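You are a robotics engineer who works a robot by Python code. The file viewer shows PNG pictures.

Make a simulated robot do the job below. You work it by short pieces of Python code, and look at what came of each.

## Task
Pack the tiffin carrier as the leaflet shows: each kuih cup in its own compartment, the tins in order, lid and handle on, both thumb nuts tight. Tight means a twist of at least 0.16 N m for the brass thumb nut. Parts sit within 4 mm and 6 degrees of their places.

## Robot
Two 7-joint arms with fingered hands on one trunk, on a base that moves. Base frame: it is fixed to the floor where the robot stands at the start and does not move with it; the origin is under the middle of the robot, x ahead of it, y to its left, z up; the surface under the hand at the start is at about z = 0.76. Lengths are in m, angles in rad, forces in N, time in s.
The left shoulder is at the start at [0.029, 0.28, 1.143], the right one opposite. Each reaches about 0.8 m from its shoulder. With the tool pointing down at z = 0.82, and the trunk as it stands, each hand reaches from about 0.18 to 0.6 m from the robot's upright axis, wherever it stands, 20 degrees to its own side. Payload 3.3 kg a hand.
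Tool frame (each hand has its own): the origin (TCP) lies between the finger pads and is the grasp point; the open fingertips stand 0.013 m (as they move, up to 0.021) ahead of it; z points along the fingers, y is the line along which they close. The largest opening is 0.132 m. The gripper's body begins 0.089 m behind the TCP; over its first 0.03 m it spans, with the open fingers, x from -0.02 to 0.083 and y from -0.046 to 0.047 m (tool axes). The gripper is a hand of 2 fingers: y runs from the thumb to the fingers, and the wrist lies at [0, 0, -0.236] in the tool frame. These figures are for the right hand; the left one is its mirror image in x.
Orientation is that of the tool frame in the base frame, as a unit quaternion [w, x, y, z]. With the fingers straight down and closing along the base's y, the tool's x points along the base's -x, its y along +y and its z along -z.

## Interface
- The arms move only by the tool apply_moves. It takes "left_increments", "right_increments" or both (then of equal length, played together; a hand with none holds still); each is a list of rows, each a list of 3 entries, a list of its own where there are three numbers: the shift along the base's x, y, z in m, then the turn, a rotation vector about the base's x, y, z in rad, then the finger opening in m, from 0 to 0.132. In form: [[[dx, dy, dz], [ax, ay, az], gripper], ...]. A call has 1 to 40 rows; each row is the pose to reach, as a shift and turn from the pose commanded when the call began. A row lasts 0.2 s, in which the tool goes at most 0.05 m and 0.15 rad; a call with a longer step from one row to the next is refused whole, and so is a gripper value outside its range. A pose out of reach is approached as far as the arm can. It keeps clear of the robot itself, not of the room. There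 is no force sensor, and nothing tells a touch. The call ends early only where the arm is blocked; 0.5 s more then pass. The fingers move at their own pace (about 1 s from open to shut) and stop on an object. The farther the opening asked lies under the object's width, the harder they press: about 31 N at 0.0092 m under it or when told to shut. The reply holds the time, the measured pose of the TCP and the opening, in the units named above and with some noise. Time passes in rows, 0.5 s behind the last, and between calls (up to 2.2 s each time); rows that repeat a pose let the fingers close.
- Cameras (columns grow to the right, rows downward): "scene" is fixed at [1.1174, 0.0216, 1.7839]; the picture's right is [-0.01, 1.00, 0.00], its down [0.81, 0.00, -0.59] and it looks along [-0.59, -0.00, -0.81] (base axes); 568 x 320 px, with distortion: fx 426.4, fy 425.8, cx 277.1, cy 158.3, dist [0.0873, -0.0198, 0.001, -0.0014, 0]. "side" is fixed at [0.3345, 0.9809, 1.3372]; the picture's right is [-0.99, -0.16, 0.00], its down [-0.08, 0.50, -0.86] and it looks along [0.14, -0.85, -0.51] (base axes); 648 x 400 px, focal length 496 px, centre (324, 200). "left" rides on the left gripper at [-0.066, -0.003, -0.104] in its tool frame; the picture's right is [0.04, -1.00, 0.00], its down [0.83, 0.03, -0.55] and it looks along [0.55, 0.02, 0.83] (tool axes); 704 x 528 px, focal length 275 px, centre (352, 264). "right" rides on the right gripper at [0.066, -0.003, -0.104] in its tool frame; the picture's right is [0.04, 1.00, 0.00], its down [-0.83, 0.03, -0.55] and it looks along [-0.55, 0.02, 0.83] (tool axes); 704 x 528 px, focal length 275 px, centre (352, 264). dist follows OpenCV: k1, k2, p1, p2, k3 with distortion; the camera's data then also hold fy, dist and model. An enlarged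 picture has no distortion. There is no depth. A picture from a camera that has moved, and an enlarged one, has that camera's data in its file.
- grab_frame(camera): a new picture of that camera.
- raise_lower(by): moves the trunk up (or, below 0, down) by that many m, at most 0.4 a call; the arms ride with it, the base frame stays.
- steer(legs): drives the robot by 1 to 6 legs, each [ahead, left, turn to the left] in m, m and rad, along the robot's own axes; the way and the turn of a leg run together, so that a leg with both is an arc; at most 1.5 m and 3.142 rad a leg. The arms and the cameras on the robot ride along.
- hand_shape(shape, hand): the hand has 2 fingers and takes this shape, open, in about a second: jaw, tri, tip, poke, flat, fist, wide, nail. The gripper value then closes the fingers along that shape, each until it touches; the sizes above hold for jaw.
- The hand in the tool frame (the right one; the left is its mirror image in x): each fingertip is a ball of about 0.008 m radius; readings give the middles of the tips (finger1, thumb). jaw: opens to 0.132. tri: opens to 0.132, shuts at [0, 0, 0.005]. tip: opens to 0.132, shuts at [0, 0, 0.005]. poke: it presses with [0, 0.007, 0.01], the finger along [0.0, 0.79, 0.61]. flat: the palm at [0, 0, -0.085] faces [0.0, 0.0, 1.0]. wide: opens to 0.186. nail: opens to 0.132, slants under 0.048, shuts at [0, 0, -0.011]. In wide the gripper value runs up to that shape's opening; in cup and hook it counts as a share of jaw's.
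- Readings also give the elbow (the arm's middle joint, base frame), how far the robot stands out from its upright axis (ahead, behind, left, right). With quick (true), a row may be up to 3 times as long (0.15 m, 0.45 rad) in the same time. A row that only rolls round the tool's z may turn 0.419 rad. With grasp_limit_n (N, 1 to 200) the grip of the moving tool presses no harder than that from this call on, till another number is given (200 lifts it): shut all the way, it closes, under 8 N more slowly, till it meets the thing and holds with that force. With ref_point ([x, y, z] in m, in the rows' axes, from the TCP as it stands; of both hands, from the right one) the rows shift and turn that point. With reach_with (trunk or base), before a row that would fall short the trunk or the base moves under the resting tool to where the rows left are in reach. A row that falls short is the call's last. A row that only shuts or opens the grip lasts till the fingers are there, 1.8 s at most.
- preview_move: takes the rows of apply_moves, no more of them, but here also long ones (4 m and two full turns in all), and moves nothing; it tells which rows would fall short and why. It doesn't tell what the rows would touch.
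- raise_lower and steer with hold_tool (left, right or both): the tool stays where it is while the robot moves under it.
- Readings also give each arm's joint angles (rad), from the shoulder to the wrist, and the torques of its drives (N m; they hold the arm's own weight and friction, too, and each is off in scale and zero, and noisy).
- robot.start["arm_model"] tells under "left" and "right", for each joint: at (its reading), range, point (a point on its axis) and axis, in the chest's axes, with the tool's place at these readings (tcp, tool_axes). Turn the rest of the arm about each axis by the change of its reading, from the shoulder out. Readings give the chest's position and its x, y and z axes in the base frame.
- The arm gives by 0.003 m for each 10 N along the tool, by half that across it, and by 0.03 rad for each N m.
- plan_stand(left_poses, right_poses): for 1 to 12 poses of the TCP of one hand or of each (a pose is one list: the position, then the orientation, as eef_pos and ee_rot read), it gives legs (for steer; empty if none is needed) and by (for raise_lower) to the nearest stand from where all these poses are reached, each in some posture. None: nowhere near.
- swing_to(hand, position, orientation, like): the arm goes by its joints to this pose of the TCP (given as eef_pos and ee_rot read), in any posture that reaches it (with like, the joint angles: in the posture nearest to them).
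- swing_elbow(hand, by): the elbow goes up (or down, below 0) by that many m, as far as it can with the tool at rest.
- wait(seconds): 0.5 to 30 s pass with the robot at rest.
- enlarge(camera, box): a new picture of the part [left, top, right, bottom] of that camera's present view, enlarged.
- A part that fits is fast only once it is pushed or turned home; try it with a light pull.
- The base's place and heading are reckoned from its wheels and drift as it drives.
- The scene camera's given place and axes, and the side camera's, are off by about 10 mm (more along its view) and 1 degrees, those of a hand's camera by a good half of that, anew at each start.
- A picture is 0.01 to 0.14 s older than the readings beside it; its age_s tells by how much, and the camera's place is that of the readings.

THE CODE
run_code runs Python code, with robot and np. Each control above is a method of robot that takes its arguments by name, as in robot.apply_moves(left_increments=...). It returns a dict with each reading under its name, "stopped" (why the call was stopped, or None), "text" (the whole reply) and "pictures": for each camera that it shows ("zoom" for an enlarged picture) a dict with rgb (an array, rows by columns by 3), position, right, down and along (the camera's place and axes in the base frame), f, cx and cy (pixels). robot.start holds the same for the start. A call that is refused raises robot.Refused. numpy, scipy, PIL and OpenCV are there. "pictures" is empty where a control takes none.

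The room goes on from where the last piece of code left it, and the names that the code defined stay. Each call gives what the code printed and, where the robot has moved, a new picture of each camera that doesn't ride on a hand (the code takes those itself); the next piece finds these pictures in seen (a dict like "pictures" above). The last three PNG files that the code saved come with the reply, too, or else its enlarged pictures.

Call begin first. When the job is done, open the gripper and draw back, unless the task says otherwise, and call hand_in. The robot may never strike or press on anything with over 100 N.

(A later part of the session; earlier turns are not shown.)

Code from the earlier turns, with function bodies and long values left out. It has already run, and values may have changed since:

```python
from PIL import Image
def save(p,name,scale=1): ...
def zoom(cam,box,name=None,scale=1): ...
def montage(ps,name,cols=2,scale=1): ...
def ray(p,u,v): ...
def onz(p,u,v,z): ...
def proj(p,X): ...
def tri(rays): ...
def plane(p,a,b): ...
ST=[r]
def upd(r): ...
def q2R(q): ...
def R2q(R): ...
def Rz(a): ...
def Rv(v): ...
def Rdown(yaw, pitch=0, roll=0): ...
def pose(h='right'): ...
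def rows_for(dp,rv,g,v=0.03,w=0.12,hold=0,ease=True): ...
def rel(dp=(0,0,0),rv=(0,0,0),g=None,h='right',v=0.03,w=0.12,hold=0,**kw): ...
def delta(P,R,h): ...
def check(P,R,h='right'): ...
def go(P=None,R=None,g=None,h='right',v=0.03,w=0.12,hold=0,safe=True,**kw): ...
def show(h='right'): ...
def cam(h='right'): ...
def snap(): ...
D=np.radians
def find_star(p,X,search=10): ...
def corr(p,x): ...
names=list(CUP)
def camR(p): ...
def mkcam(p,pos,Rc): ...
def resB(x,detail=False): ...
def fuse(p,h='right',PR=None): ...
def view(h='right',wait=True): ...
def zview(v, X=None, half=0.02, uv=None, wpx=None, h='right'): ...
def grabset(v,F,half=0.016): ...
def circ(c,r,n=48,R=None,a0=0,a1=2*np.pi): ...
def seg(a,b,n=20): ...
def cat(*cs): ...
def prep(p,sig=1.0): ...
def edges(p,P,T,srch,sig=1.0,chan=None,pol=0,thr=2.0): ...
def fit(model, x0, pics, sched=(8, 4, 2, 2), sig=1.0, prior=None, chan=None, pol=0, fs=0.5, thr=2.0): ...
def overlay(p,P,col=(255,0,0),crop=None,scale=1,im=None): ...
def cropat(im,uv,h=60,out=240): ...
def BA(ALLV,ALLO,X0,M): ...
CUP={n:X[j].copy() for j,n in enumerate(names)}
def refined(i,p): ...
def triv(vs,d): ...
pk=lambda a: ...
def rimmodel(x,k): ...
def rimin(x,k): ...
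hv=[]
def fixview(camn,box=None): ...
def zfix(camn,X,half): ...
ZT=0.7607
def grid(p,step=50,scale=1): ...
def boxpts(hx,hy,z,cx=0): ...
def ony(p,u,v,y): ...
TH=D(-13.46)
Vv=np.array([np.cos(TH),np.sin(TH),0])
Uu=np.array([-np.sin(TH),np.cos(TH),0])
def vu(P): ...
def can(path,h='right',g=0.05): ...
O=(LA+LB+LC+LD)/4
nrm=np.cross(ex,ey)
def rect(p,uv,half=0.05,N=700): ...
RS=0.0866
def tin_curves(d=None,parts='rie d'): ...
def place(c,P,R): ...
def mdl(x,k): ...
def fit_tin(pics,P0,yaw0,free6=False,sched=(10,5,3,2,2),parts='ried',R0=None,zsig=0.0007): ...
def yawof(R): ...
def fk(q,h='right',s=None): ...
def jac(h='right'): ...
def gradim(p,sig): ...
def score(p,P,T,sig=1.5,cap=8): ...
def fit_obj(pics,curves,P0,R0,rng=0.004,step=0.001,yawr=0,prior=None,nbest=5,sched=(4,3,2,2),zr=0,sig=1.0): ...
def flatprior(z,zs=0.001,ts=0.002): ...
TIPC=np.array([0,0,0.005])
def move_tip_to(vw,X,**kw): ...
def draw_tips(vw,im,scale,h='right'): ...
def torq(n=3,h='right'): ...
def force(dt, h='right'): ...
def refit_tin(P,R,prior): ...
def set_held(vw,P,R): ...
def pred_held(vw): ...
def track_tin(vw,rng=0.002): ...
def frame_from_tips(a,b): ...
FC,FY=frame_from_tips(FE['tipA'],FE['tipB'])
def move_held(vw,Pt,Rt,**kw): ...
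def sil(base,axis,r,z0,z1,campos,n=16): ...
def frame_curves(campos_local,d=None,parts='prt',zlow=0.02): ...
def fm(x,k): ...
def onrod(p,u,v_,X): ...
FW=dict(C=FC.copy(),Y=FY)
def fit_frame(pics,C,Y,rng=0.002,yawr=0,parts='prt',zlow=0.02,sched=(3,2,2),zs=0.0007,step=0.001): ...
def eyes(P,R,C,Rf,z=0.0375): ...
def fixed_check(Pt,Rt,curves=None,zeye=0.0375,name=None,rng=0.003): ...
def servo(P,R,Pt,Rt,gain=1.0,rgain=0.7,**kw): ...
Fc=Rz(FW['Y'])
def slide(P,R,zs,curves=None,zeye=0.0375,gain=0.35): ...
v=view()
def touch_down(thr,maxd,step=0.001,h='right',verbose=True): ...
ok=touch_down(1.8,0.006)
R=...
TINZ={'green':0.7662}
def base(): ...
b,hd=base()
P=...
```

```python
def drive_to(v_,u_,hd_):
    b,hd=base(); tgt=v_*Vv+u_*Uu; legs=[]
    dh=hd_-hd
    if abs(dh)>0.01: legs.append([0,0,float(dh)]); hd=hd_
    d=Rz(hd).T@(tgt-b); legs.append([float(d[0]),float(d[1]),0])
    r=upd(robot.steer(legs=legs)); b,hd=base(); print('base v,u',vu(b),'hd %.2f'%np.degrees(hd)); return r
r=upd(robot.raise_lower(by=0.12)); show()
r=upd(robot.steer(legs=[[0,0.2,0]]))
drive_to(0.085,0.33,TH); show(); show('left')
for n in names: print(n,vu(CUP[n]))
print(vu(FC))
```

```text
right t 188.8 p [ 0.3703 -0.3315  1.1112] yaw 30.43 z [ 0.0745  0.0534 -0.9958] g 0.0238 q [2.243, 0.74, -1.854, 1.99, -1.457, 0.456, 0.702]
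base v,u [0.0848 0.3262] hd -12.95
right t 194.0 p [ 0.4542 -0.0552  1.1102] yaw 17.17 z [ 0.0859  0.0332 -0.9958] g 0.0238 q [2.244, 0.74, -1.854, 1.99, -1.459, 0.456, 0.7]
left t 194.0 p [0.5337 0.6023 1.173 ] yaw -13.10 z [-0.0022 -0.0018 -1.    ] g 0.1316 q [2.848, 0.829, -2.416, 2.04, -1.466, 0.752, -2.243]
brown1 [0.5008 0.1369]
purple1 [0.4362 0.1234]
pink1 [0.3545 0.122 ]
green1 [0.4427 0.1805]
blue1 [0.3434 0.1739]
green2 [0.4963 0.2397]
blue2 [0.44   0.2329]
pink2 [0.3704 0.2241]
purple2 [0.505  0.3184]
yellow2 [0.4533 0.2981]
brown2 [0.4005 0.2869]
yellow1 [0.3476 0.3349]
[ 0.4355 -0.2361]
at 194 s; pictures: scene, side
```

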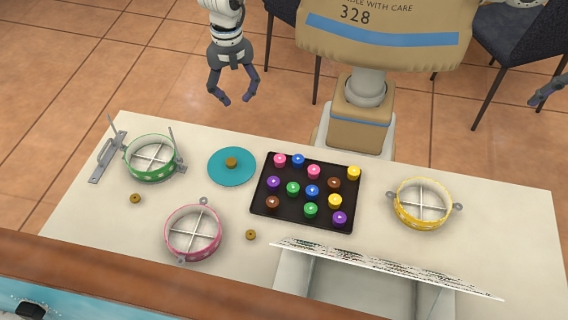

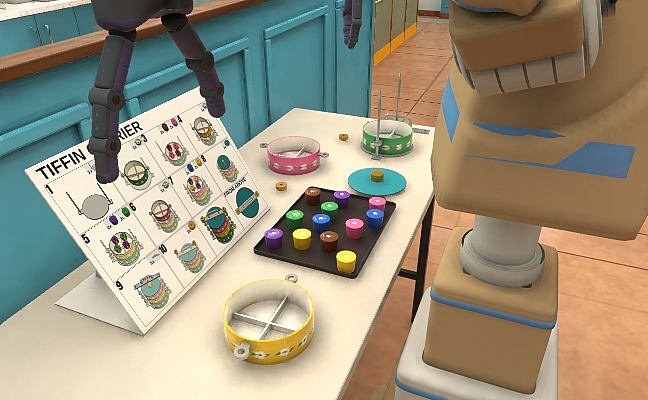

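```python
p=hv[1]
def ontool(p,u,v_,x):
    o,d=ray(p,u,v_);o=p['R'].T@(o-p['P']);d=p['R'].T@d;return o+d*(x-o[0])/d[0]
for nm,uv in {'L DIP':(183,186),'L PIP':(114,220),'R DIP':(310,187),'R PIP':(359,232)}.items(): print(nm,ontool(p,uv[0]/.7,uv[1]/.7,0.0095))
go([0.46,0.0,0.90],Rdown(D(0)),g=0.04,hold=2)
v=view()
def stars(vw,which=None,search=7):
    out={}
    for n in (which or names):
        o=find_star(vw,CUP[n],search)
        if o is not None: out[n]=onz(vw,*(o[0]+0.5),CUP[n][2])
    return out
sn=stars(v)
for n in sn: print(n,(sn[n]-CUP[n])*1000)
z=zview(v,sn['purple1']-[0,0,0.012],0.03)
x,inf=fit(lambda x,k:circ([x[0],x[1],x[2]],x[3]),np.r_[sn['purple1'][:2],0.793,0.0175],[z],sched=(12,6,3,2),prior=lambda x:(x[:2]-sn['purple1'][:2])/0.00005);print(x,inf)
Image.fromarray(overlay(z,circ(x[:3],x[3])[0],(255,255,0),scale=1.2)).save('a.png'); save(v,'b.png',1.6)
zz=zfix('side',CUP['yellow1']-[0,0,0.012],0.035);save(zz,'c.png',1.5)
```

```text
L DIP [ 0.0095 -0.0319 -0.0168]
L PIP [ 0.0095 -0.0537 -0.0437]
R DIP [ 0.0095  0.0386 -0.0135]
R PIP [ 0.0095  0.0503 -0.0466]
brown1 [2.8458 5.8048 0.    ]
purple1 [2.7958 5.1407 0.    ]
pink1 [2.5432 4.3928 0.    ]
green1 [2.2435 5.2416 0.    ]
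blue1 [2.12   4.2765 0.    ]
green2 [1.449  6.4145 0.    ]
blue2 [1.748  5.4775 0.    ]
pink2 [1.8487 4.8313 0.    ]
purple2 [1.2307 6.1805 0.    ]
yellow2 [1.2284 5.6625 0.    ]
brown2 [1.2056 5.0658 0.    ]
yellow1 [0.6824 4.495  0.    ]
[0.4557 0.0237 0.7923 0.0178] {'n': 50, 'med': 0.22239740298177668, 'inl': 0.98, 'tot': 48}
at 197 s; pictures: scene, side, a.png, b.png, c.png
```

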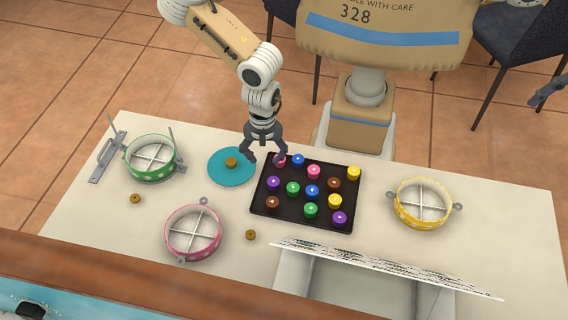

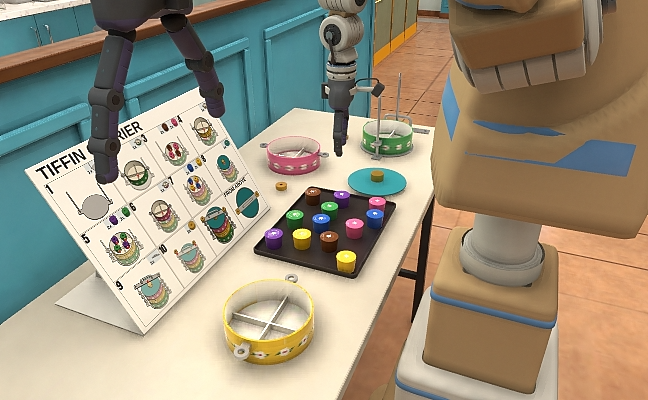

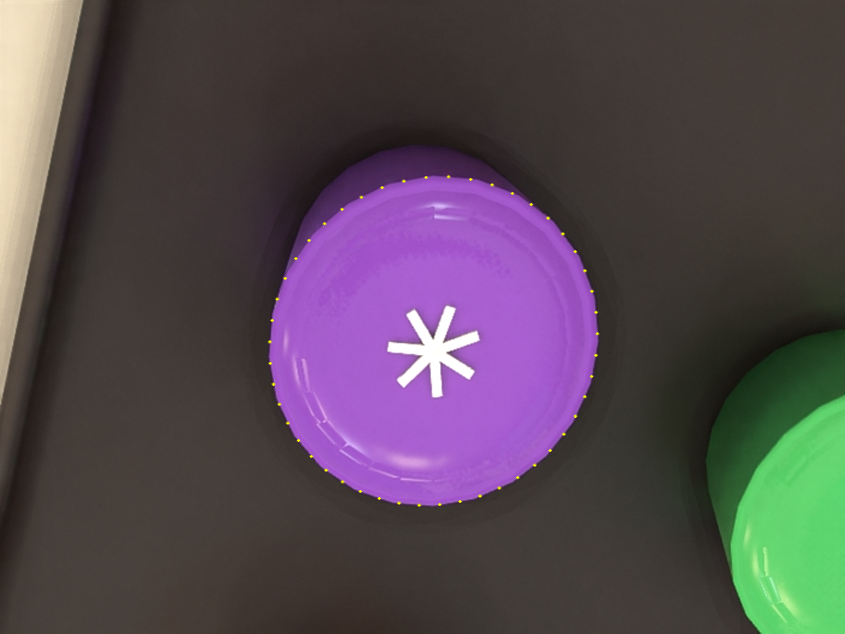

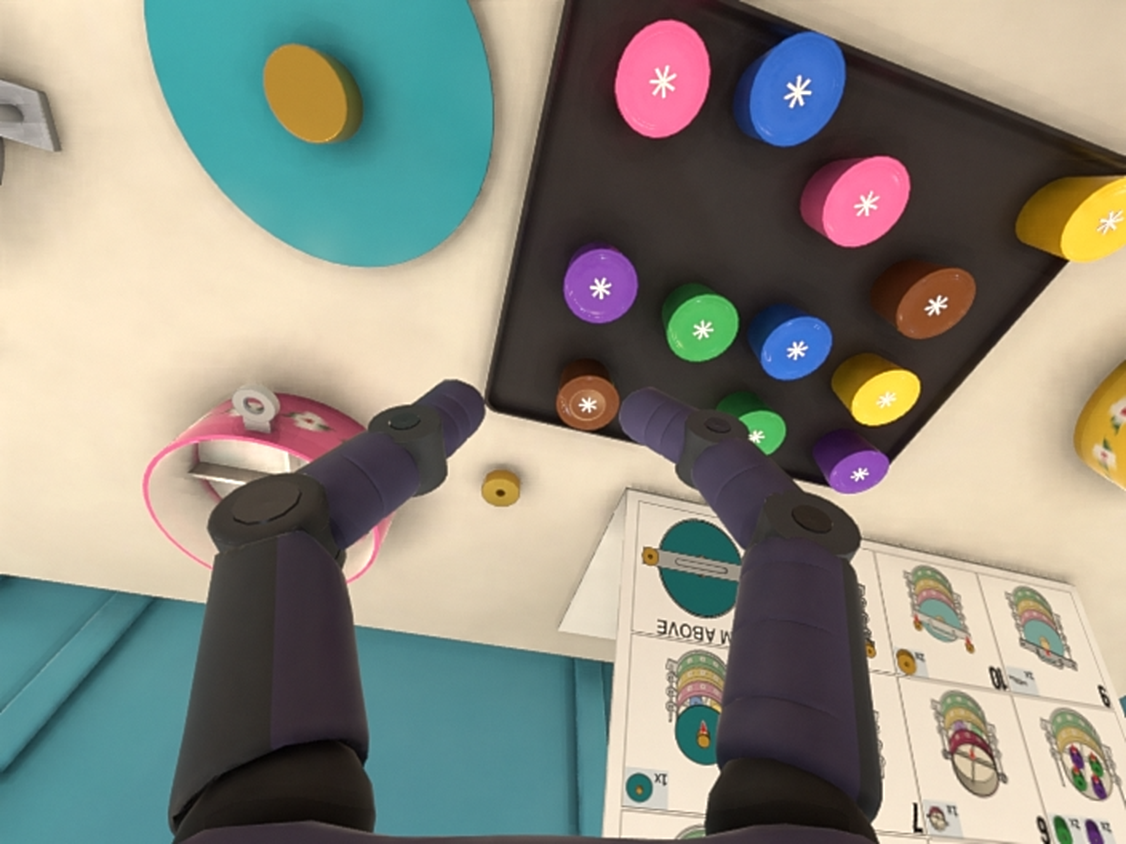

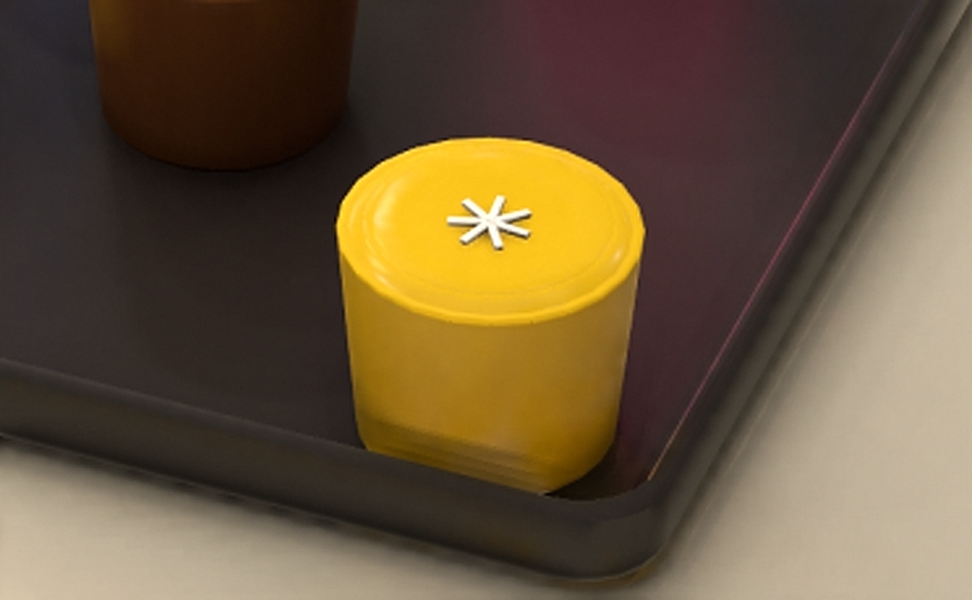

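```python
ODO=dict(a=0.0,t=np.zeros(3))
def w2o(X): return Rz(ODO['a'])@np.array(X,float)+ODO['t']
def o2w(X): return Rz(ODO['a']).T@(np.array(X,float)-ODO['t'])
def fit_odo(pw,po):
    pw=np.array(pw);po=np.array(po);mw=pw.mean(0);mo=po.mean(0);a=pw-mw;b=po-mo
    an=np.arctan2((a[:,0]*b[:,1]-a[:,1]*b[:,0]).sum(),(a[:,:2]*b[:,:2]).sum()); t=mo-Rz(an)@mw;t[2]=0
    ODO.update(a=an,t=t);print('odo',np.degrees(an),t,'res',np.abs(pw@Rz(an).T+t-po)[:,:2].max())
fit_odo([CUP[n] for n in sn],[sn[n] for n in sn])
def cone_sil(r0,z0,r1,z1,campos,n=10):
    # silhouette lines of a frustum round the local z axis
    k=(r1-r0)/(z1-z0); rc=r0+k*(campos[2]-z0); L=np.hypot(*campos[:2]); a=np.arctan2(campos[1],campos[0])
    b=np.arccos(np.clip(rc/L,-1,1)); cs=[]
    for s in (1,-1):
        d=np.array([np.cos(a+s*b),np.sin(a+s*b),0]); cs.append(seg(d*r0+[0,0,z0],d*r1+[0,0,z1],n))
    return cat(*cs),a,b
zb=zfix('side',CUP['brown2']-[0,0,0.012],0.035)
c0=CUP['brown2']
def cm(x,k):
    c=np.r_[x[:2],0];sl,a,b=cone_sil(x[2],x[3],x[4],x[5],zb['position']-c)
    return place(cat(circ([0,0,x[5]],x[4]),sl,circ([0,0,x[3]],x[2],16,a0=a-1.2,a1=a+1.3)),c,np.eye(3))
x,inf=fit(cm,[c0[0],c0[1],0.0155,0.764,0.0178,0.7915],[zb],sched=(10,6,3,2),prior=lambda x:(x[:2]-c0[:2])/0.00005,thr=1.0);print(x,inf)
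Ph=o2w(pose()[0]); zh=zfix('side',Ph+[0,0,0.11],0.14)
Rw=Rz(-ODO['a'])@pose()[1]
gp=np.array([[xx,0,zz_] for xx in (-0.04,-0.02,0,0.02,0.04,0.06,0.08) for zz_ in np.arange(-0.24,0.011,0.02)])@Rw.T+Ph
montage([overlay(zb,cm(x,0)[0],scale=1.5),overlay(zh,gp,scale=1.5)],'a.png',cols=1)
```

```text
odo 0.5640812375986738 [0.003  0.0007 0.    ] res 0.0004364077371181163
[0.4561 0.1858 0.0153 0.7645 0.0178 0.7924] {'n': 86, 'med': 0.18736322893017027, 'inl': 0.9767441860465116, 'tot': 84}
at 197 s; pictures: a.png
```

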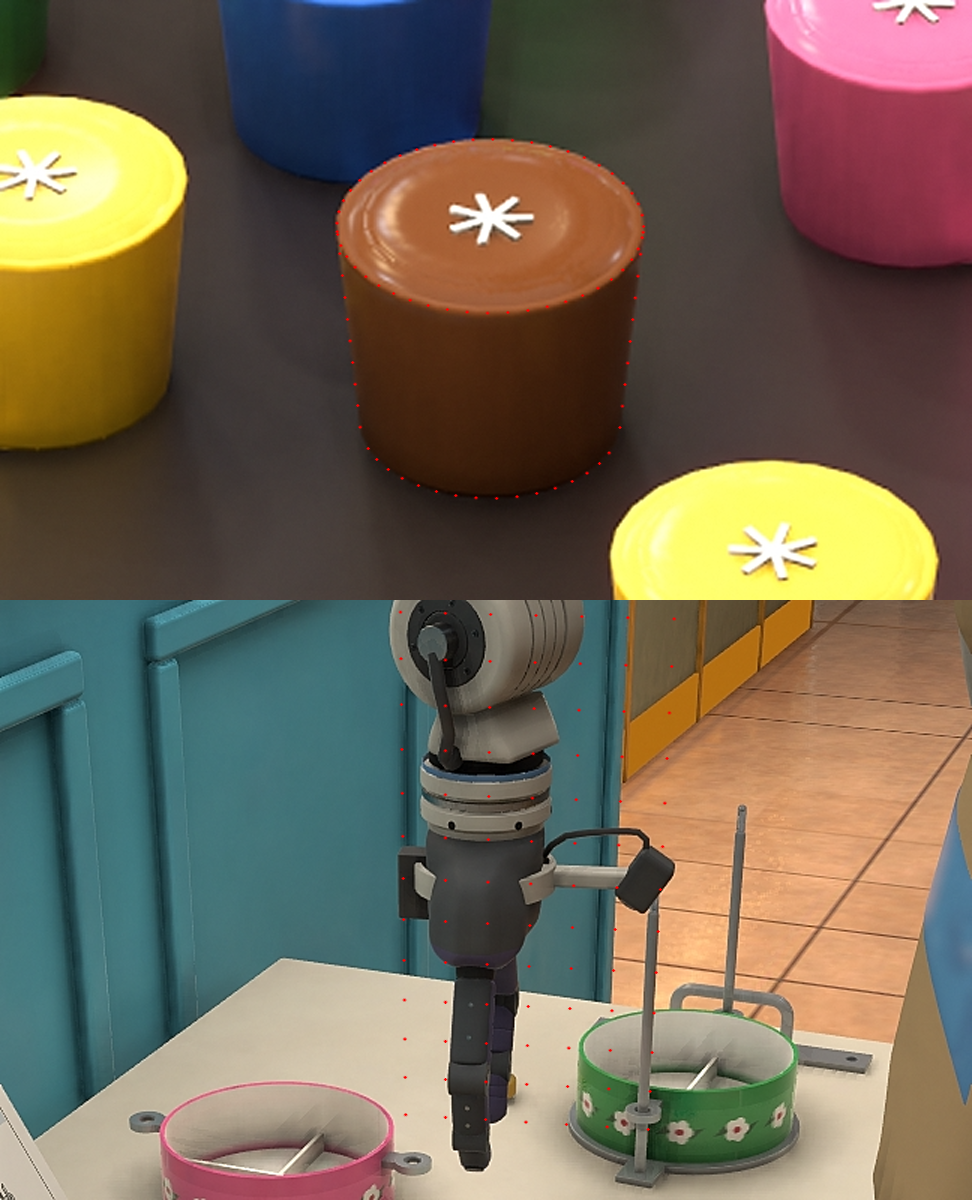

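```python
CH,CR0,CR1=0.028,0.0153,0.0178
def cup_curves(campos_local):
    sl,a,b=cone_sil(CR0,0.001,CR1,CH-0.001,campos_local,6)
    cs=[circ([0,0,CH],CR1,48)]
    if b>0.3: cs+=[circ([0,0,0],CR0,14,a0=a-b*0.85,a1=a+b*0.95),sl]
    return cat(*cs)
def hand_spheres(g):
    S=[];hw=g/2+0.0085
    for s in (1,-1):
        tip=np.array([0,s*hw,0.005]);dip=np.array([0,s*(hw+0.0135-0.17*(g-0.02)),-0.0135]);pip=np.array([0,s*(0.040+0.30*g),-0.045]);bs=np.array([0,s*0.033,-0.09])
        for a,b,r in [(tip,dip,0.0087),(dip,pip,0.0095),(pip,bs,0.0115)]:
            for t in np.linspace(0,1,7): S.append(np.r_[a+(b-a)*t,r])
        for xx in (-0.004,0.004): S.append(np.r_[dip+[xx,0,0],0.009]);S.append(np.r_[pip+[xx,0,0],0.0115])
    for yy in np.linspace(-0.026,0.026,5):
        for zz_ in (-0.103,-0.12): S.append([0,yy,zz_,0.023])
    for zz_ in (-0.14,-0.16,-0.18): S.append([0,0,zz_,0.032])
    S.append([0,0,-0.236,0.06])
    for zz_ in (-0.105,-0.118,-0.13): S.append([-0.032,0,zz_,0.011])
    for xx in (0.03,0.04,0.05): S.append([xx,0,-0.117,0.012])
    for yy in (-0.01,0.01): S.append([0.069,yy-0.003,-0.11,0.019])
    return np.array(S)
def clearance(P,R,g,C,Rf,ztin):
    S=hand_spheres(g);X=(S[:,:3]@R.T+P-C)@Rf;r=S[:,3]
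    dr=min((np.sqrt(X[:,0]**2+(X[:,1]-s*RS)**2+np.clip(X[:,2]-0.1863,0,None)**2)-r-0.0035).min() for s in (1,-1))
    zr=ztin+0.047-C[2]; dt=(np.hypot(np.hypot(X[:,0],X[:,1])-0.0681,np.clip(X[:,2]-zr,0,None))-r-0.0015).min()
    return dr,dt
GH=0.0215  # height of the tips' middle over the cup's bottom
OFF=0.0265
SLOT={'A1':(1,1,1),'B1':(1,-1,1),'A2':(-1,-1,-1),'B2':(-1,1,-1)}  # sign v, sign u, sign of lean
def slot_pose(slot,ztin,lean=18):
    sv,su,sp=SLOT[slot];Rf=Rz(FW['Y']+ODO['a']);C=w2o(FW['C'])
    cup=C+Rf@np.array([sv*OFF,su*OFF,0]);cup[2]=ztin+0.004
    phi=FW['Y']+ODO['a']+np.arctan2(su,sv); psi=phi if sp>0 else phi+np.pi
    R=Rdown(psi,D(lean*sp)); return cup,cup+[0,0,GH]-R@TIPC,R,C,Rf
for s in SLOT:
    cup,P,R,C,Rf=slot_pose(s,TINZ['green'])
    cl=np.array([clearance(P+[0,0,dz],R,0.04,C,Rf,TINZ['green']) for dz in np.arange(0,0.2,0.005)]).min(0)
    hi=np.r_[P[:2],1.0]
    print(s,'yaw %.0f'%np.degrees(yawof(R)),'clear rod,tin',cl,can([([0.46,-0.05,1.0],R),(hi,R),(P,R),(hi,R)])[:200])
```

```text
A1 yaw 30 clear rod,tin [0.0216 0.0051] every row is in reach
B1 yaw -60 clear rod,tin [0.0216 0.0051] every row is in reach
A2 yaw 30 clear rod,tin [0.0216 0.0051] every row is in reach
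B2 yaw -60 clear rod,tin [0.0216 0.0051] right hand would fall short: row 4 (row 4: joint 3, 5 at its end (1 is at the shoulder); short by 0.005 m and 0.0 rad; another posture of the arm reaches the last pose; with reach_with the robot looks
at 197 s; pictures: scene, side
```

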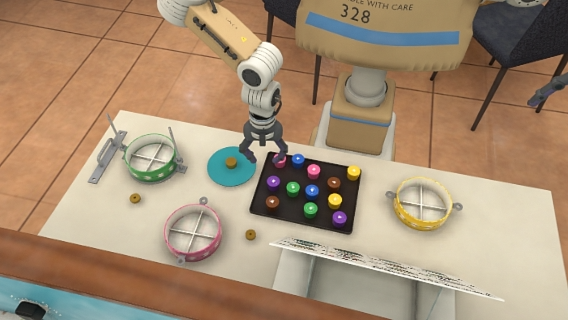

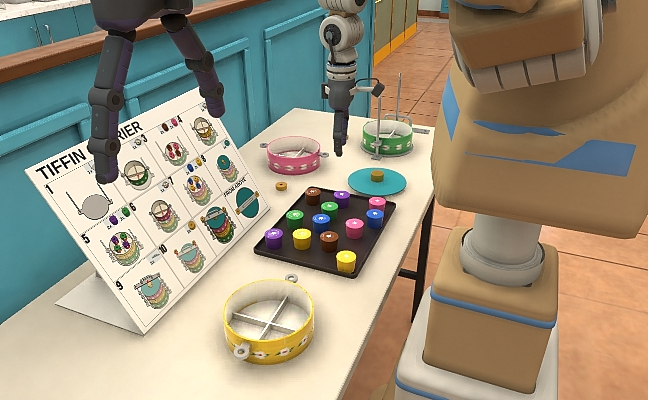

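```python
LEFT=list(names)
def tray_clear(P,R,g,skip):
    S=hand_spheres(g);X=S[:,:3]@R.T+P;best=1
    for n in LEFT:
        if n==skip: continue
        c=w2o(CUP[n]);d=np.hypot(np.clip(np.hypot(*(X[:,:2]-c[:2]).T)-CR1,0,None),np.clip(X[:,2]-0.7935,0,None))-S[:,3];best=min(best,d.min())
    Xw=np.array([o2w(x) for x in X]); nn=nrm*np.sign(-nrm@Vv); lf=((Xw-O)@nn-S[:,3]).min()
    return min(best,lf-0.01)
ZTRAY=0.7645
def pick_plan(n,sp,prefer,lean=18,yaws=range(-90,136,15)):
    c=w2o(np.r_[CUP[n][:2],ZTRAY]);out=[]
    for y in yaws:
        R=Rdown(D(y),D(lean*sp));P=c+[0,0,GH]-R@TIPC
        cl=tray_clear(P,R,0.05,n)
        if cl>0.006: out.append((abs(y-prefer)-min(cl,0.014)*4000,y,cl,P,R))
    out.sort(key=lambda o:o[0])
    for _,y,cl,P,R in out:
        if 'every row' in can([(np.r_[P[:2],0.93],R),(P+[0,0,0.05],R),(P-[0,0,0.004],R),(P+[0,0,0.1],R)]):
            print(n,'yaw',y,'clear %.4f'%cl); return c,P,R
    raise RuntimeError('no pick for '+n)
def fit_cup(vw,c,R=None,free=False,rng=0.004,zs=0.001):
    R=np.eye(3) if R is None else R
    z=zview(vw,c+R@[0,0,0.018],0.027)
    P,Rn_,inf=fit_obj([z],cup_curves(R.T@(z['position']-c)),c,R,rng=rng,step=0.0007,prior=(lambda x:np.array([x[5]*1e4])) if free else (lambda x:np.r_[flatprior(c[2],zs)(x)*2,x[5]*1e4]),sched=(6,3,2,2),sig=1.5)
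    return P,Rn_,inf,z
def cup_ov(z,P,R): return overlay(z,place(cup_curves(R.T@(z['position']-P)),P,R)[0],(0,255,255))
n='brown1';slot='A1'
c,Pp,Rp=pick_plan(n,SLOT[slot][2],30)
go(Pp+[0,0,0.045],Rp,g=0.05)
v=view();c,Rc_,inf,z=fit_cup(v,c);print(c,inf,Rc_[:,2]);ims=[cup_ov(z,c,Rc_)]
move_tip_to(v,c+[0,0,GH],v=0.012)
v=view();c,Rc_,inf,z=fit_cup(v,c,rng=0.002);print(c,inf,Rc_[:,2]);ims.append(cup_ov(z,c,Rc_))
print('tips rel cup',v['P']+v['R']@TIPC-c)
montage(ims+[draw_tips(v,None,1)],'a.png')
```

```text
brown1 yaw 0 clear 0.0147
[0.5227 0.0224 0.7638] {'n': 69, 'med': 0.4420514146288946, 'inl': 0.927536231884058, 'tot': 74, 'score': 0.659} [-0.     -0.0001  1.    ]
[0.523  0.0214 0.7639] {'n': 67, 'med': 0.3032756340406628, 'inl': 0.9104477611940298, 'tot': 74, 'score': 0.711} [ 0.0001 -0.      1.    ]
tips rel cup [-0.0023  0.0001  0.0234]
at 201 s; pictures: scene, side, a.png
```

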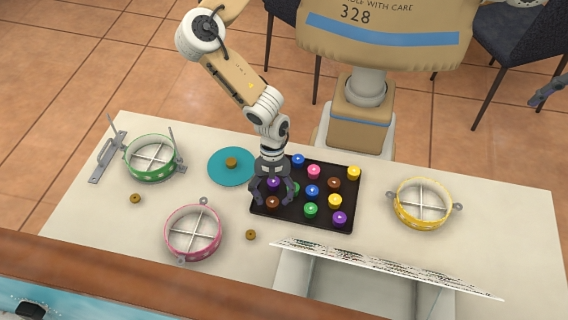

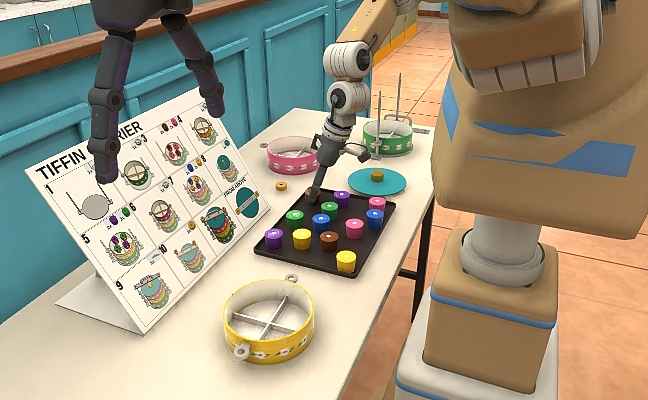

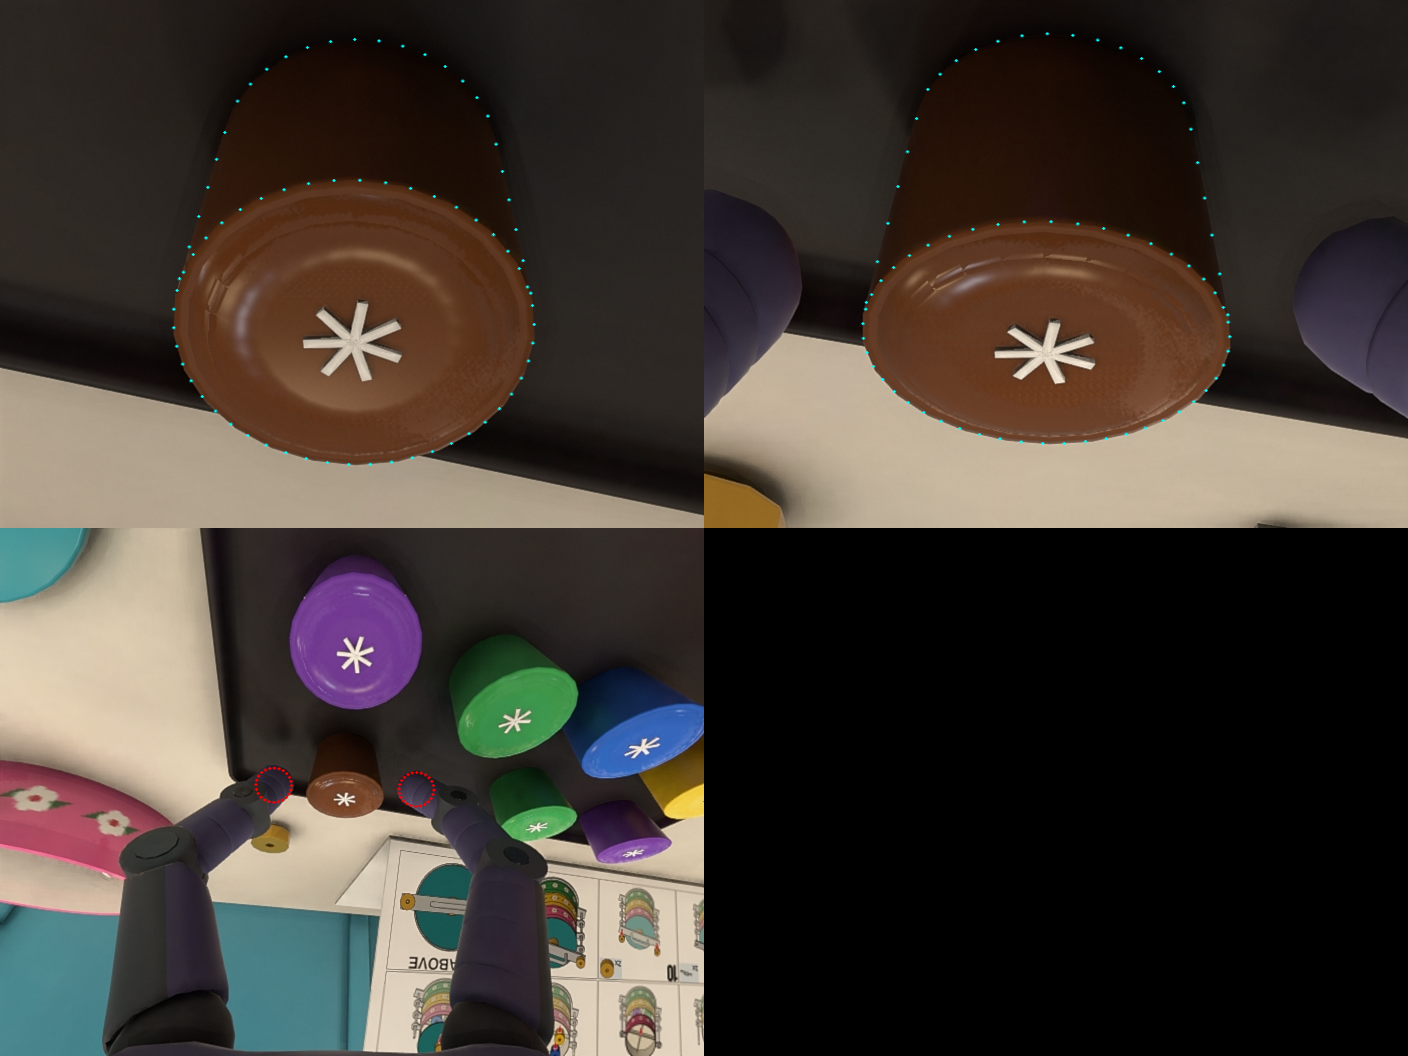

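```python
def centre_on_cup(v,c,tol=0.0009,nmax=4):
    for i in range(nmax):
        e=c+[0,0,GH]-(v['P']+v['R']@TIPC)
        if np.linalg.norm(e[:2])<tol and abs(e[2])<0.0012: break
        rel(e*(0.8 if i==0 else 0.55)); v=view();c,Rc_,inf,z=fit_cup(v,c,rng=0.002)
    print(' tips rel cup',((v['P']+v['R']@TIPC-c)*1000).round(1),i)
    return v,c
def track_cup(vw,rng=0.002):
    P,R=pred_held(vw);Pn,Rn_,inf,z=fit_cup(vw,P,R,free=True,rng=rng);set_held(vw,Pn,Rn_)
    print(' cup',Pn,'tilt',np.degrees(Rn_[:2,2]).round(1),'moved in hand mm',(vw['R'].T@(Pn-P)*1000).round(1),inf['score'],inf['inl'].__round__(2));return Pn,Rn_,z
v,c=centre_on_cup(v,c); set_held(v,c,np.eye(3))
r=rel(g=0.0,hold=5,grasp_limit_n=8);print(r['right_gripper_width'],r['right_fingertips'])
v=view();P,R,z1=track_cup(v);im1=cup_ov(z1,P,R)
rel([0,0,0.04],v=0.008)
v=view();P,R,z=track_cup(v);print(ST[0]['right_gripper_width'])
montage([im1,cup_ov(z,P,R),zfix('side',o2w(P)+[0,0,0.02],0.04)],'a.png')
```

```text
tips rel cup [-0.1 -0.  22. ] 2
0.0305 [[0.0, 0.0256, 0.0057], [-0.0003, -0.0228, 0.0051]]
 cup [0.5225 0.0226 0.7641] tilt [-0.1  0.8] moved in hand mm [-0.1  1.2 -0.5] 0.673 0.9
 cup [0.5206 0.0229 0.8029] tilt [0.6 1.5] moved in hand mm [ 0.  -0.2  0. ] 0.742 0.88
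0.0305
at 207 s; pictures: scene, side, a.png
```

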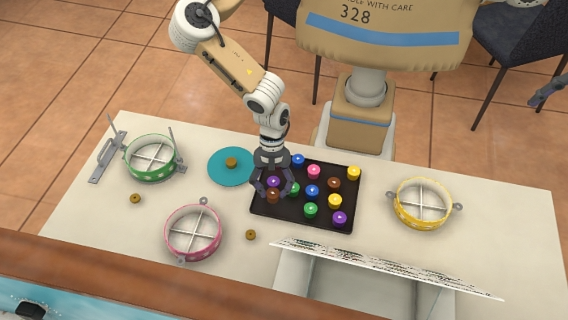

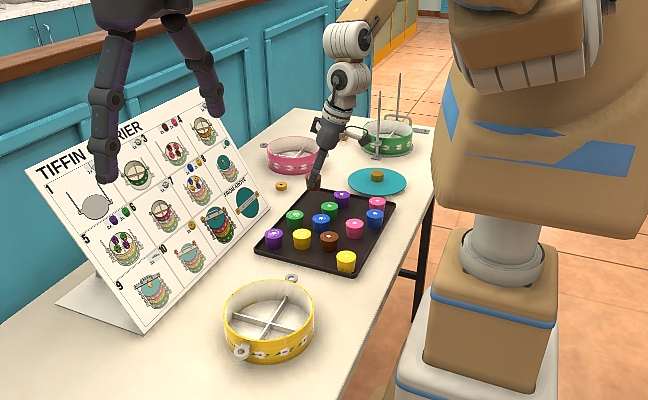

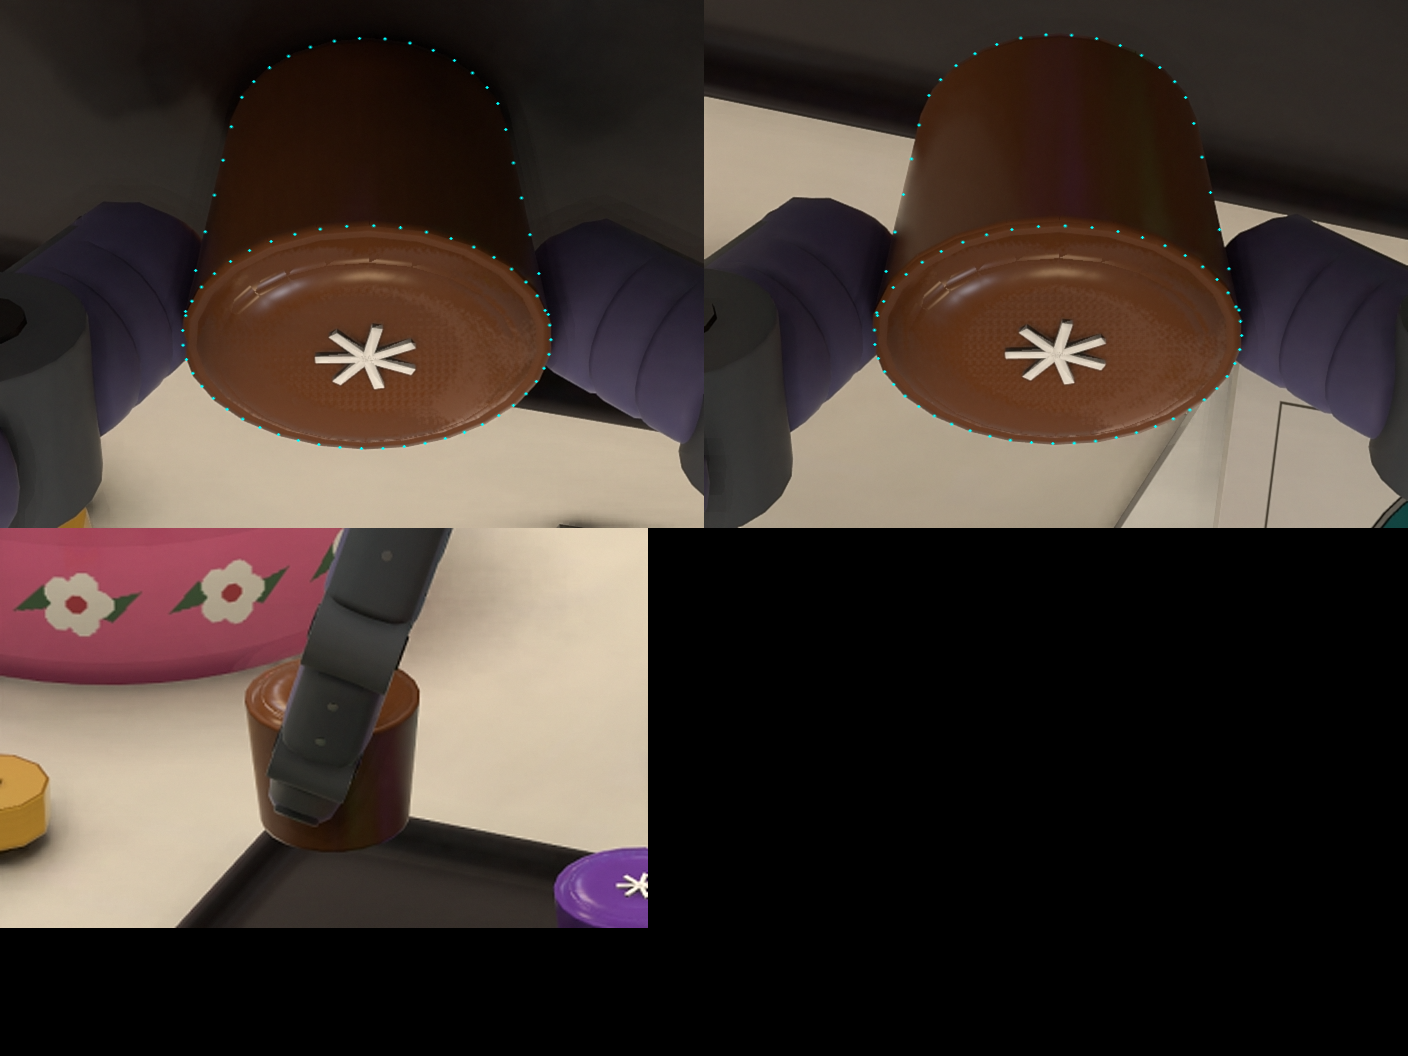

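```python
LEFT.remove(n)
def tin_in_view(vw,P,R,rng=0.003,yawr=0):
    Pn,Rn_,inf=fit_obj([vw],tin_curves(),P,Rz(yawof(R)),rng=rng,yawr=yawr,prior=flatprior(P[2],0.0015,0.003),sched=(3,2,2))
    return Pn,Rn_,inf
TINW={'green':(np.array([0.3687,-0.332,0.7662]),D(-15.21))}
def carry_to_slot(slot,tin):
    cup,Ps,Rs,C,Rf=slot_pose(slot,TINW[tin][0][2])
    p0,R0_=pose()
    go(np.r_[p0[:2]*0.6+np.array([0.46,-0.02])*0.4,0.93],v=0.025)
    go([0.45,-0.08,0.99],Rs,v=0.025,w=0.14)
    go(np.r_[Ps[:2],0.992],Rs,v=0.025)
    v=view();track_cup(v)
    Pt,Rt,inf=tin_in_view(v,w2o(TINW[tin][0]),Rz(TINW[tin][1]+ODO['a']),rng=0.005)
    print(' tin',Pt,'%.2f'%np.degrees(yawof(Rt)),inf,'vs expected',((Pt-w2o(TINW[tin][0]))*1000).round(1))
    return v,Pt,Rt,inf
v,Pt,Rt,inf=carry_to_slot(slot,'green')
Image.fromarray(overlay(v,place(tin_curves(),Pt,Rt)[0],(0,0,255),scale=1.6)).save('a.png');show()
```

```text
cup [ 0.4072 -0.3073  0.9661] tilt [0.4 0.1] moved in hand mm [-0.4 -0.3  0.1] 0.805 0.89
 tin [ 0.3748 -0.3289  0.7667] -14.77 {'n': 185, 'med': 0.13837206811510344, 'inl': 0.9783783783783784, 'tot': 312, 'score': 0.558} vs expected [-0.1 -1.3  0.5]
right t 214.1 p [ 0.4053 -0.3095  0.9924] yaw 30.29 z [ 0.2687  0.1566 -0.9504] g 0.0304 q [2.091, 1.361, -2.14, 1.442, -1.262, 0.305, -0.649]
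at 214 s; pictures: scene, side, a.png
```

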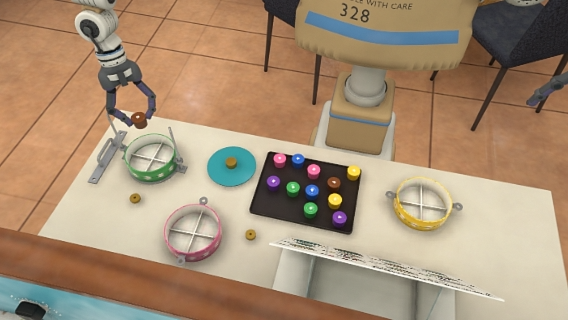

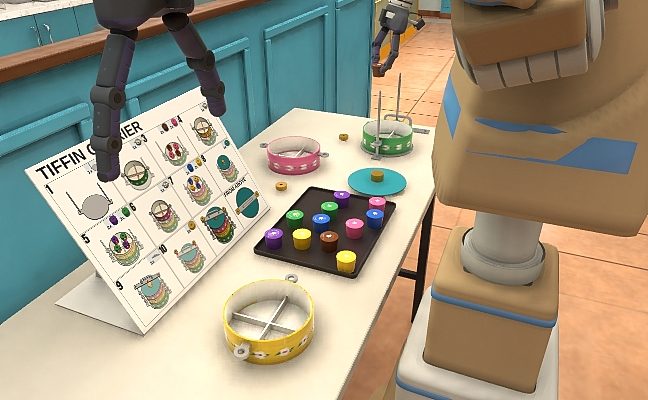

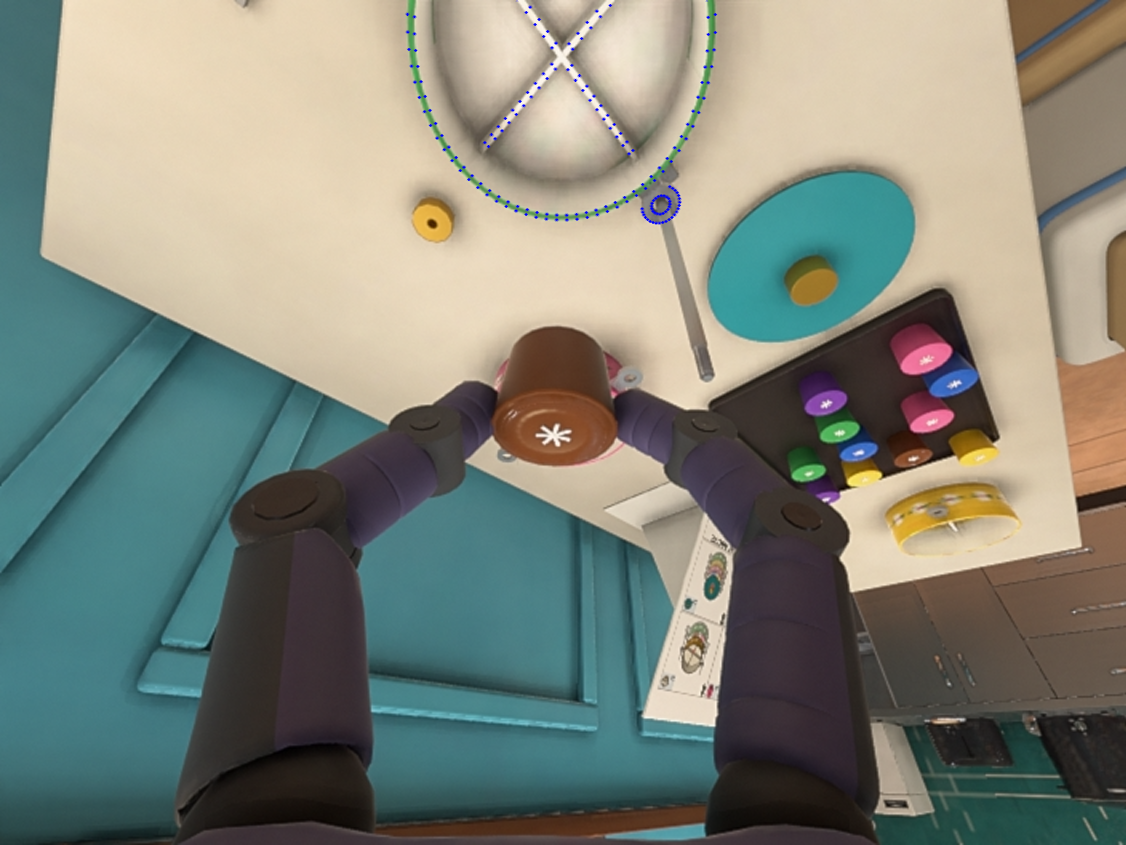

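```python
def lower_cup(v,Pt,Rt,slot,levels=(0.04,0.015,0.004)):
    sv,su,_=SLOT[slot]; P,R=pred_held(v); first=True
    for hgt in levels:
        tgt=Pt+Rz(yawof(Rt))@np.array([sv*OFF,su*OFF,0.004+hgt]); d=tgt-P
        if not first: d[:2]*=0.7
        t=check(pose()[0]+d,None)
        if 'every row' not in t: raise RuntimeError(t)
        r=rel(d,v=0.022 if first else 0.007); first=False
        if r['stopped']: raise RuntimeError('stopped')
        v=view();P,R,z=track_cup(v);Pt,Rt,inf=tin_in_view(v,Pt,Rt)
        e=Rt.T@(P-Pt)-[sv*OFF,su*OFF,0.004]
        print('  level',hgt,'err mm',(e*1000).round(1),'tin score',inf['score'],'clear',np.round(clearance(v['P'],v['R'],0.04,np.r_[Pt[:2],ZT],Rt,Pt[2]),4))
        if inf['score']<0.4 or np.linalg.norm(e[:2])>0.005: raise RuntimeError('check')
    return v,P,Pt,Rt,e
v,P,Pt,Rt,e=lower_cup(v,Pt,Rt,slot)
Image.fromarray(overlay(v,place(tin_curves(),Pt,Rt)[0],(0,0,255),scale=1.4)).save('a.png')
montage([zfix('scene',np.r_[FW['C'][:2],0.82],0.07),zfix('side',np.r_[FW['C'][:2],0.83],0.07)],'b.png',scale=1.2)
```

```text
cup [ 0.4092 -0.3111  0.8132] tilt [0.5 0. ] moved in hand mm [-0.1  0.1 -0. ] 0.756 0.85
  level 0.04 err mm [ 1.9 -0.7 44. ] tin score 0.598 clear [0.0221 0.0193]
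 cup [ 0.406  -0.3081  0.7829] tilt [-0.9 -1.2] moved in hand mm [-0.3 -0.   0.2] 0.746 0.88
  level 0.015 err mm [-0.9  1.7 13.9] tin score 0.552 clear [0.0213 0.0083]
 cup [ 0.4053 -0.3103  0.7728] tilt [-0.2 -1.2] moved in hand mm [ 0.6  0.2 -0.5] 0.705 0.85
  level 0.004 err mm [-2.1 -0.4  3.6] tin score 0.549 clear [0.023  0.0062]
at 220 s; pictures: scene, side, a.png, b.png
```

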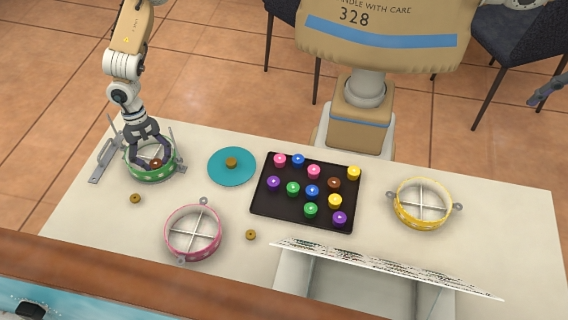

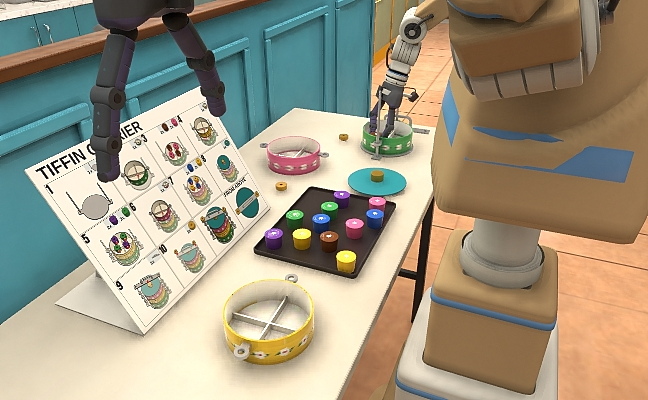

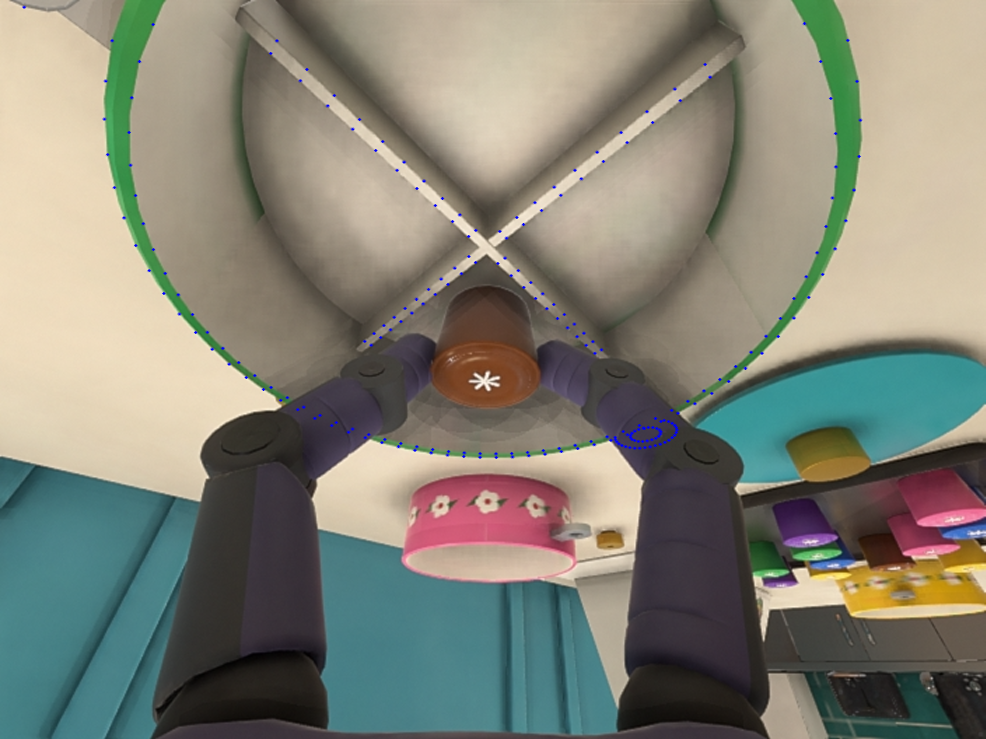

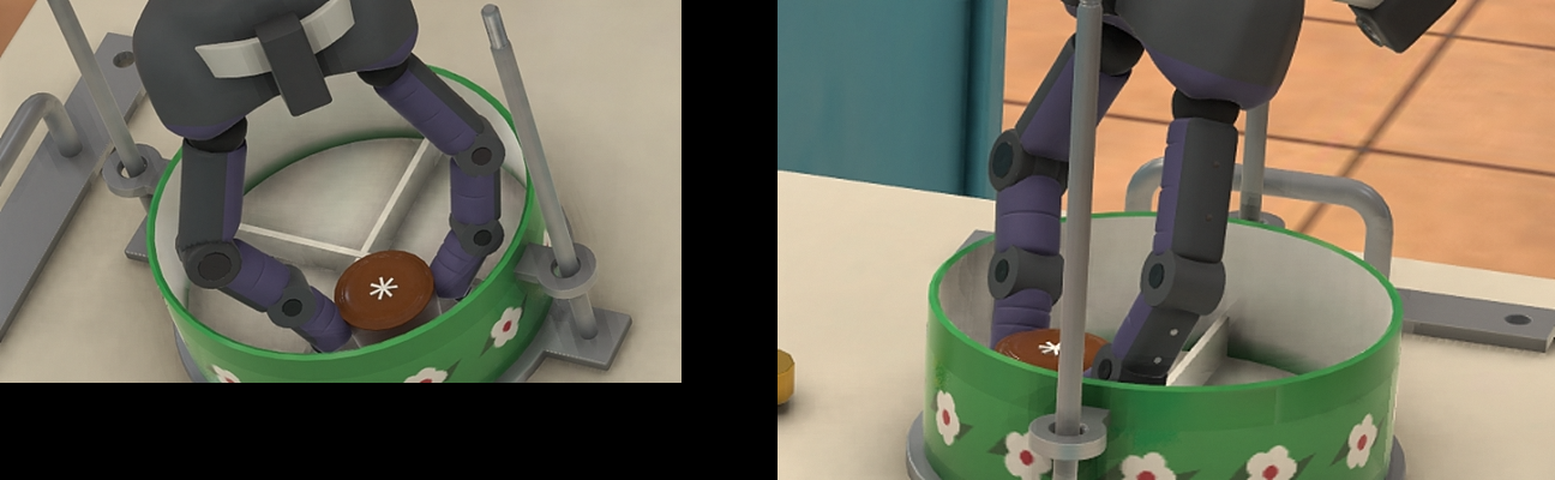

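```python
def set_cup(v,P,Pt,Rt,e,slot):
    sv,su,_=SLOT[slot];T0=None
    for i in range(12):
        Ry=Rz(yawof(Rt)); ok=np.linalg.norm(e[:2])<0.0012
        if e[2]>0.0018 or not ok and e[2]>0.0006 and i<7:
            dz=-(e[2]-0.0018)*0.8 if e[2]>0.002 else 0.0
            rel(Ry@np.array([-e[0]*0.5,-e[1]*0.5,dz-0.0002])); T0=torq(2);F=np.zeros(3)
        else:
            if T0 is None: T0=torq(2)
            rel([0,0,-0.0008]);F=force(torq(2)-T0)
        v=view(wait=False);P,R,z=track_cup(v) if False else (*fit_cup(v,*pred_held(v),free=True,rng=0.0014)[:2],None);set_held(v,P,R)
        Pt,Rt,inf=tin_in_view(v,Pt,Rt,rng=0.002);e=Rt.T@(P-Pt)-[sv*OFF,su*OFF,0.004]
        print('   e',(e*1000).round(1),'tilt',np.degrees(R[:2,2]).round(1),'F',F.round(1))
        if F[2]>0.9 and e[2]<0.0015: return v,P,Pt,Rt,e
    raise RuntimeError('no touch')
def release_cup(v,P,Pt,Rt,slot):
    sv,su,_=SLOT[slot]
    rel(g=0.040,hold=4); rel([0,0,0.02],v=0.007)
    v=view();Pt,Rt,inf=tin_in_view(v,Pt,Rt);Pc,Rc_,inf2,z=fit_cup(v,np.r_[P[:2],Pt[2]+0.004],free=True,rng=0.003)
    print(' placed err mm',((Rt.T@(Pc-Pt)-[sv*OFF,su*OFF,0.004])*1000).round(1),'tilt',np.degrees(Rc_[:2,2]).round(1),inf2['score'])
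    return v,Pc,Rc_,z,Pt,Rt
v,P,Pt,Rt,e=set_cup(v,P,Pt,Rt,e,slot)
v,Pc,Rc_,z,Pt,Rt=release_cup(v,P,Pt,Rt,slot)
go(np.r_[pose()[0][:2],0.985],v=0.025)
montage([cup_ov(z,Pc,Rc_),zfix('scene',np.r_[FW['C'][:2],0.80],0.07)],'a.png')
```

```text
e [-0.7 -0.9  2.1] tilt [-0.3 -1.1] F [0. 0. 0.]
   e [-0.2  0.3  2.2] tilt [-0.3 -1.2] F [0. 0. 0.]
   e [-0.4  0.2  1.3] tilt [-0.3 -1.2] F [0. 0. 0.]
   e [0.7 0.9 0. ] tilt [-1.  -0.8] F [-0.   0.   0.1]
   e [ 0.6  0.  -0.9] tilt [-1.2 -0.4] F [ 0.1  0.1 -0.2]
   e [ 1.1  0.2 -1.5] tilt [-1.2 -0.8] F [-0.1 -0.   0.7]
   e [ 1.   0.1 -1.6] tilt [-1.3 -0.7] F [ 0.5 -0.1  2.3]
 placed err mm [ 0.8  0.1 -1.5] tilt [-1.2 -0.5] 0.721
at 236 s; pictures: scene, side, a.png
```

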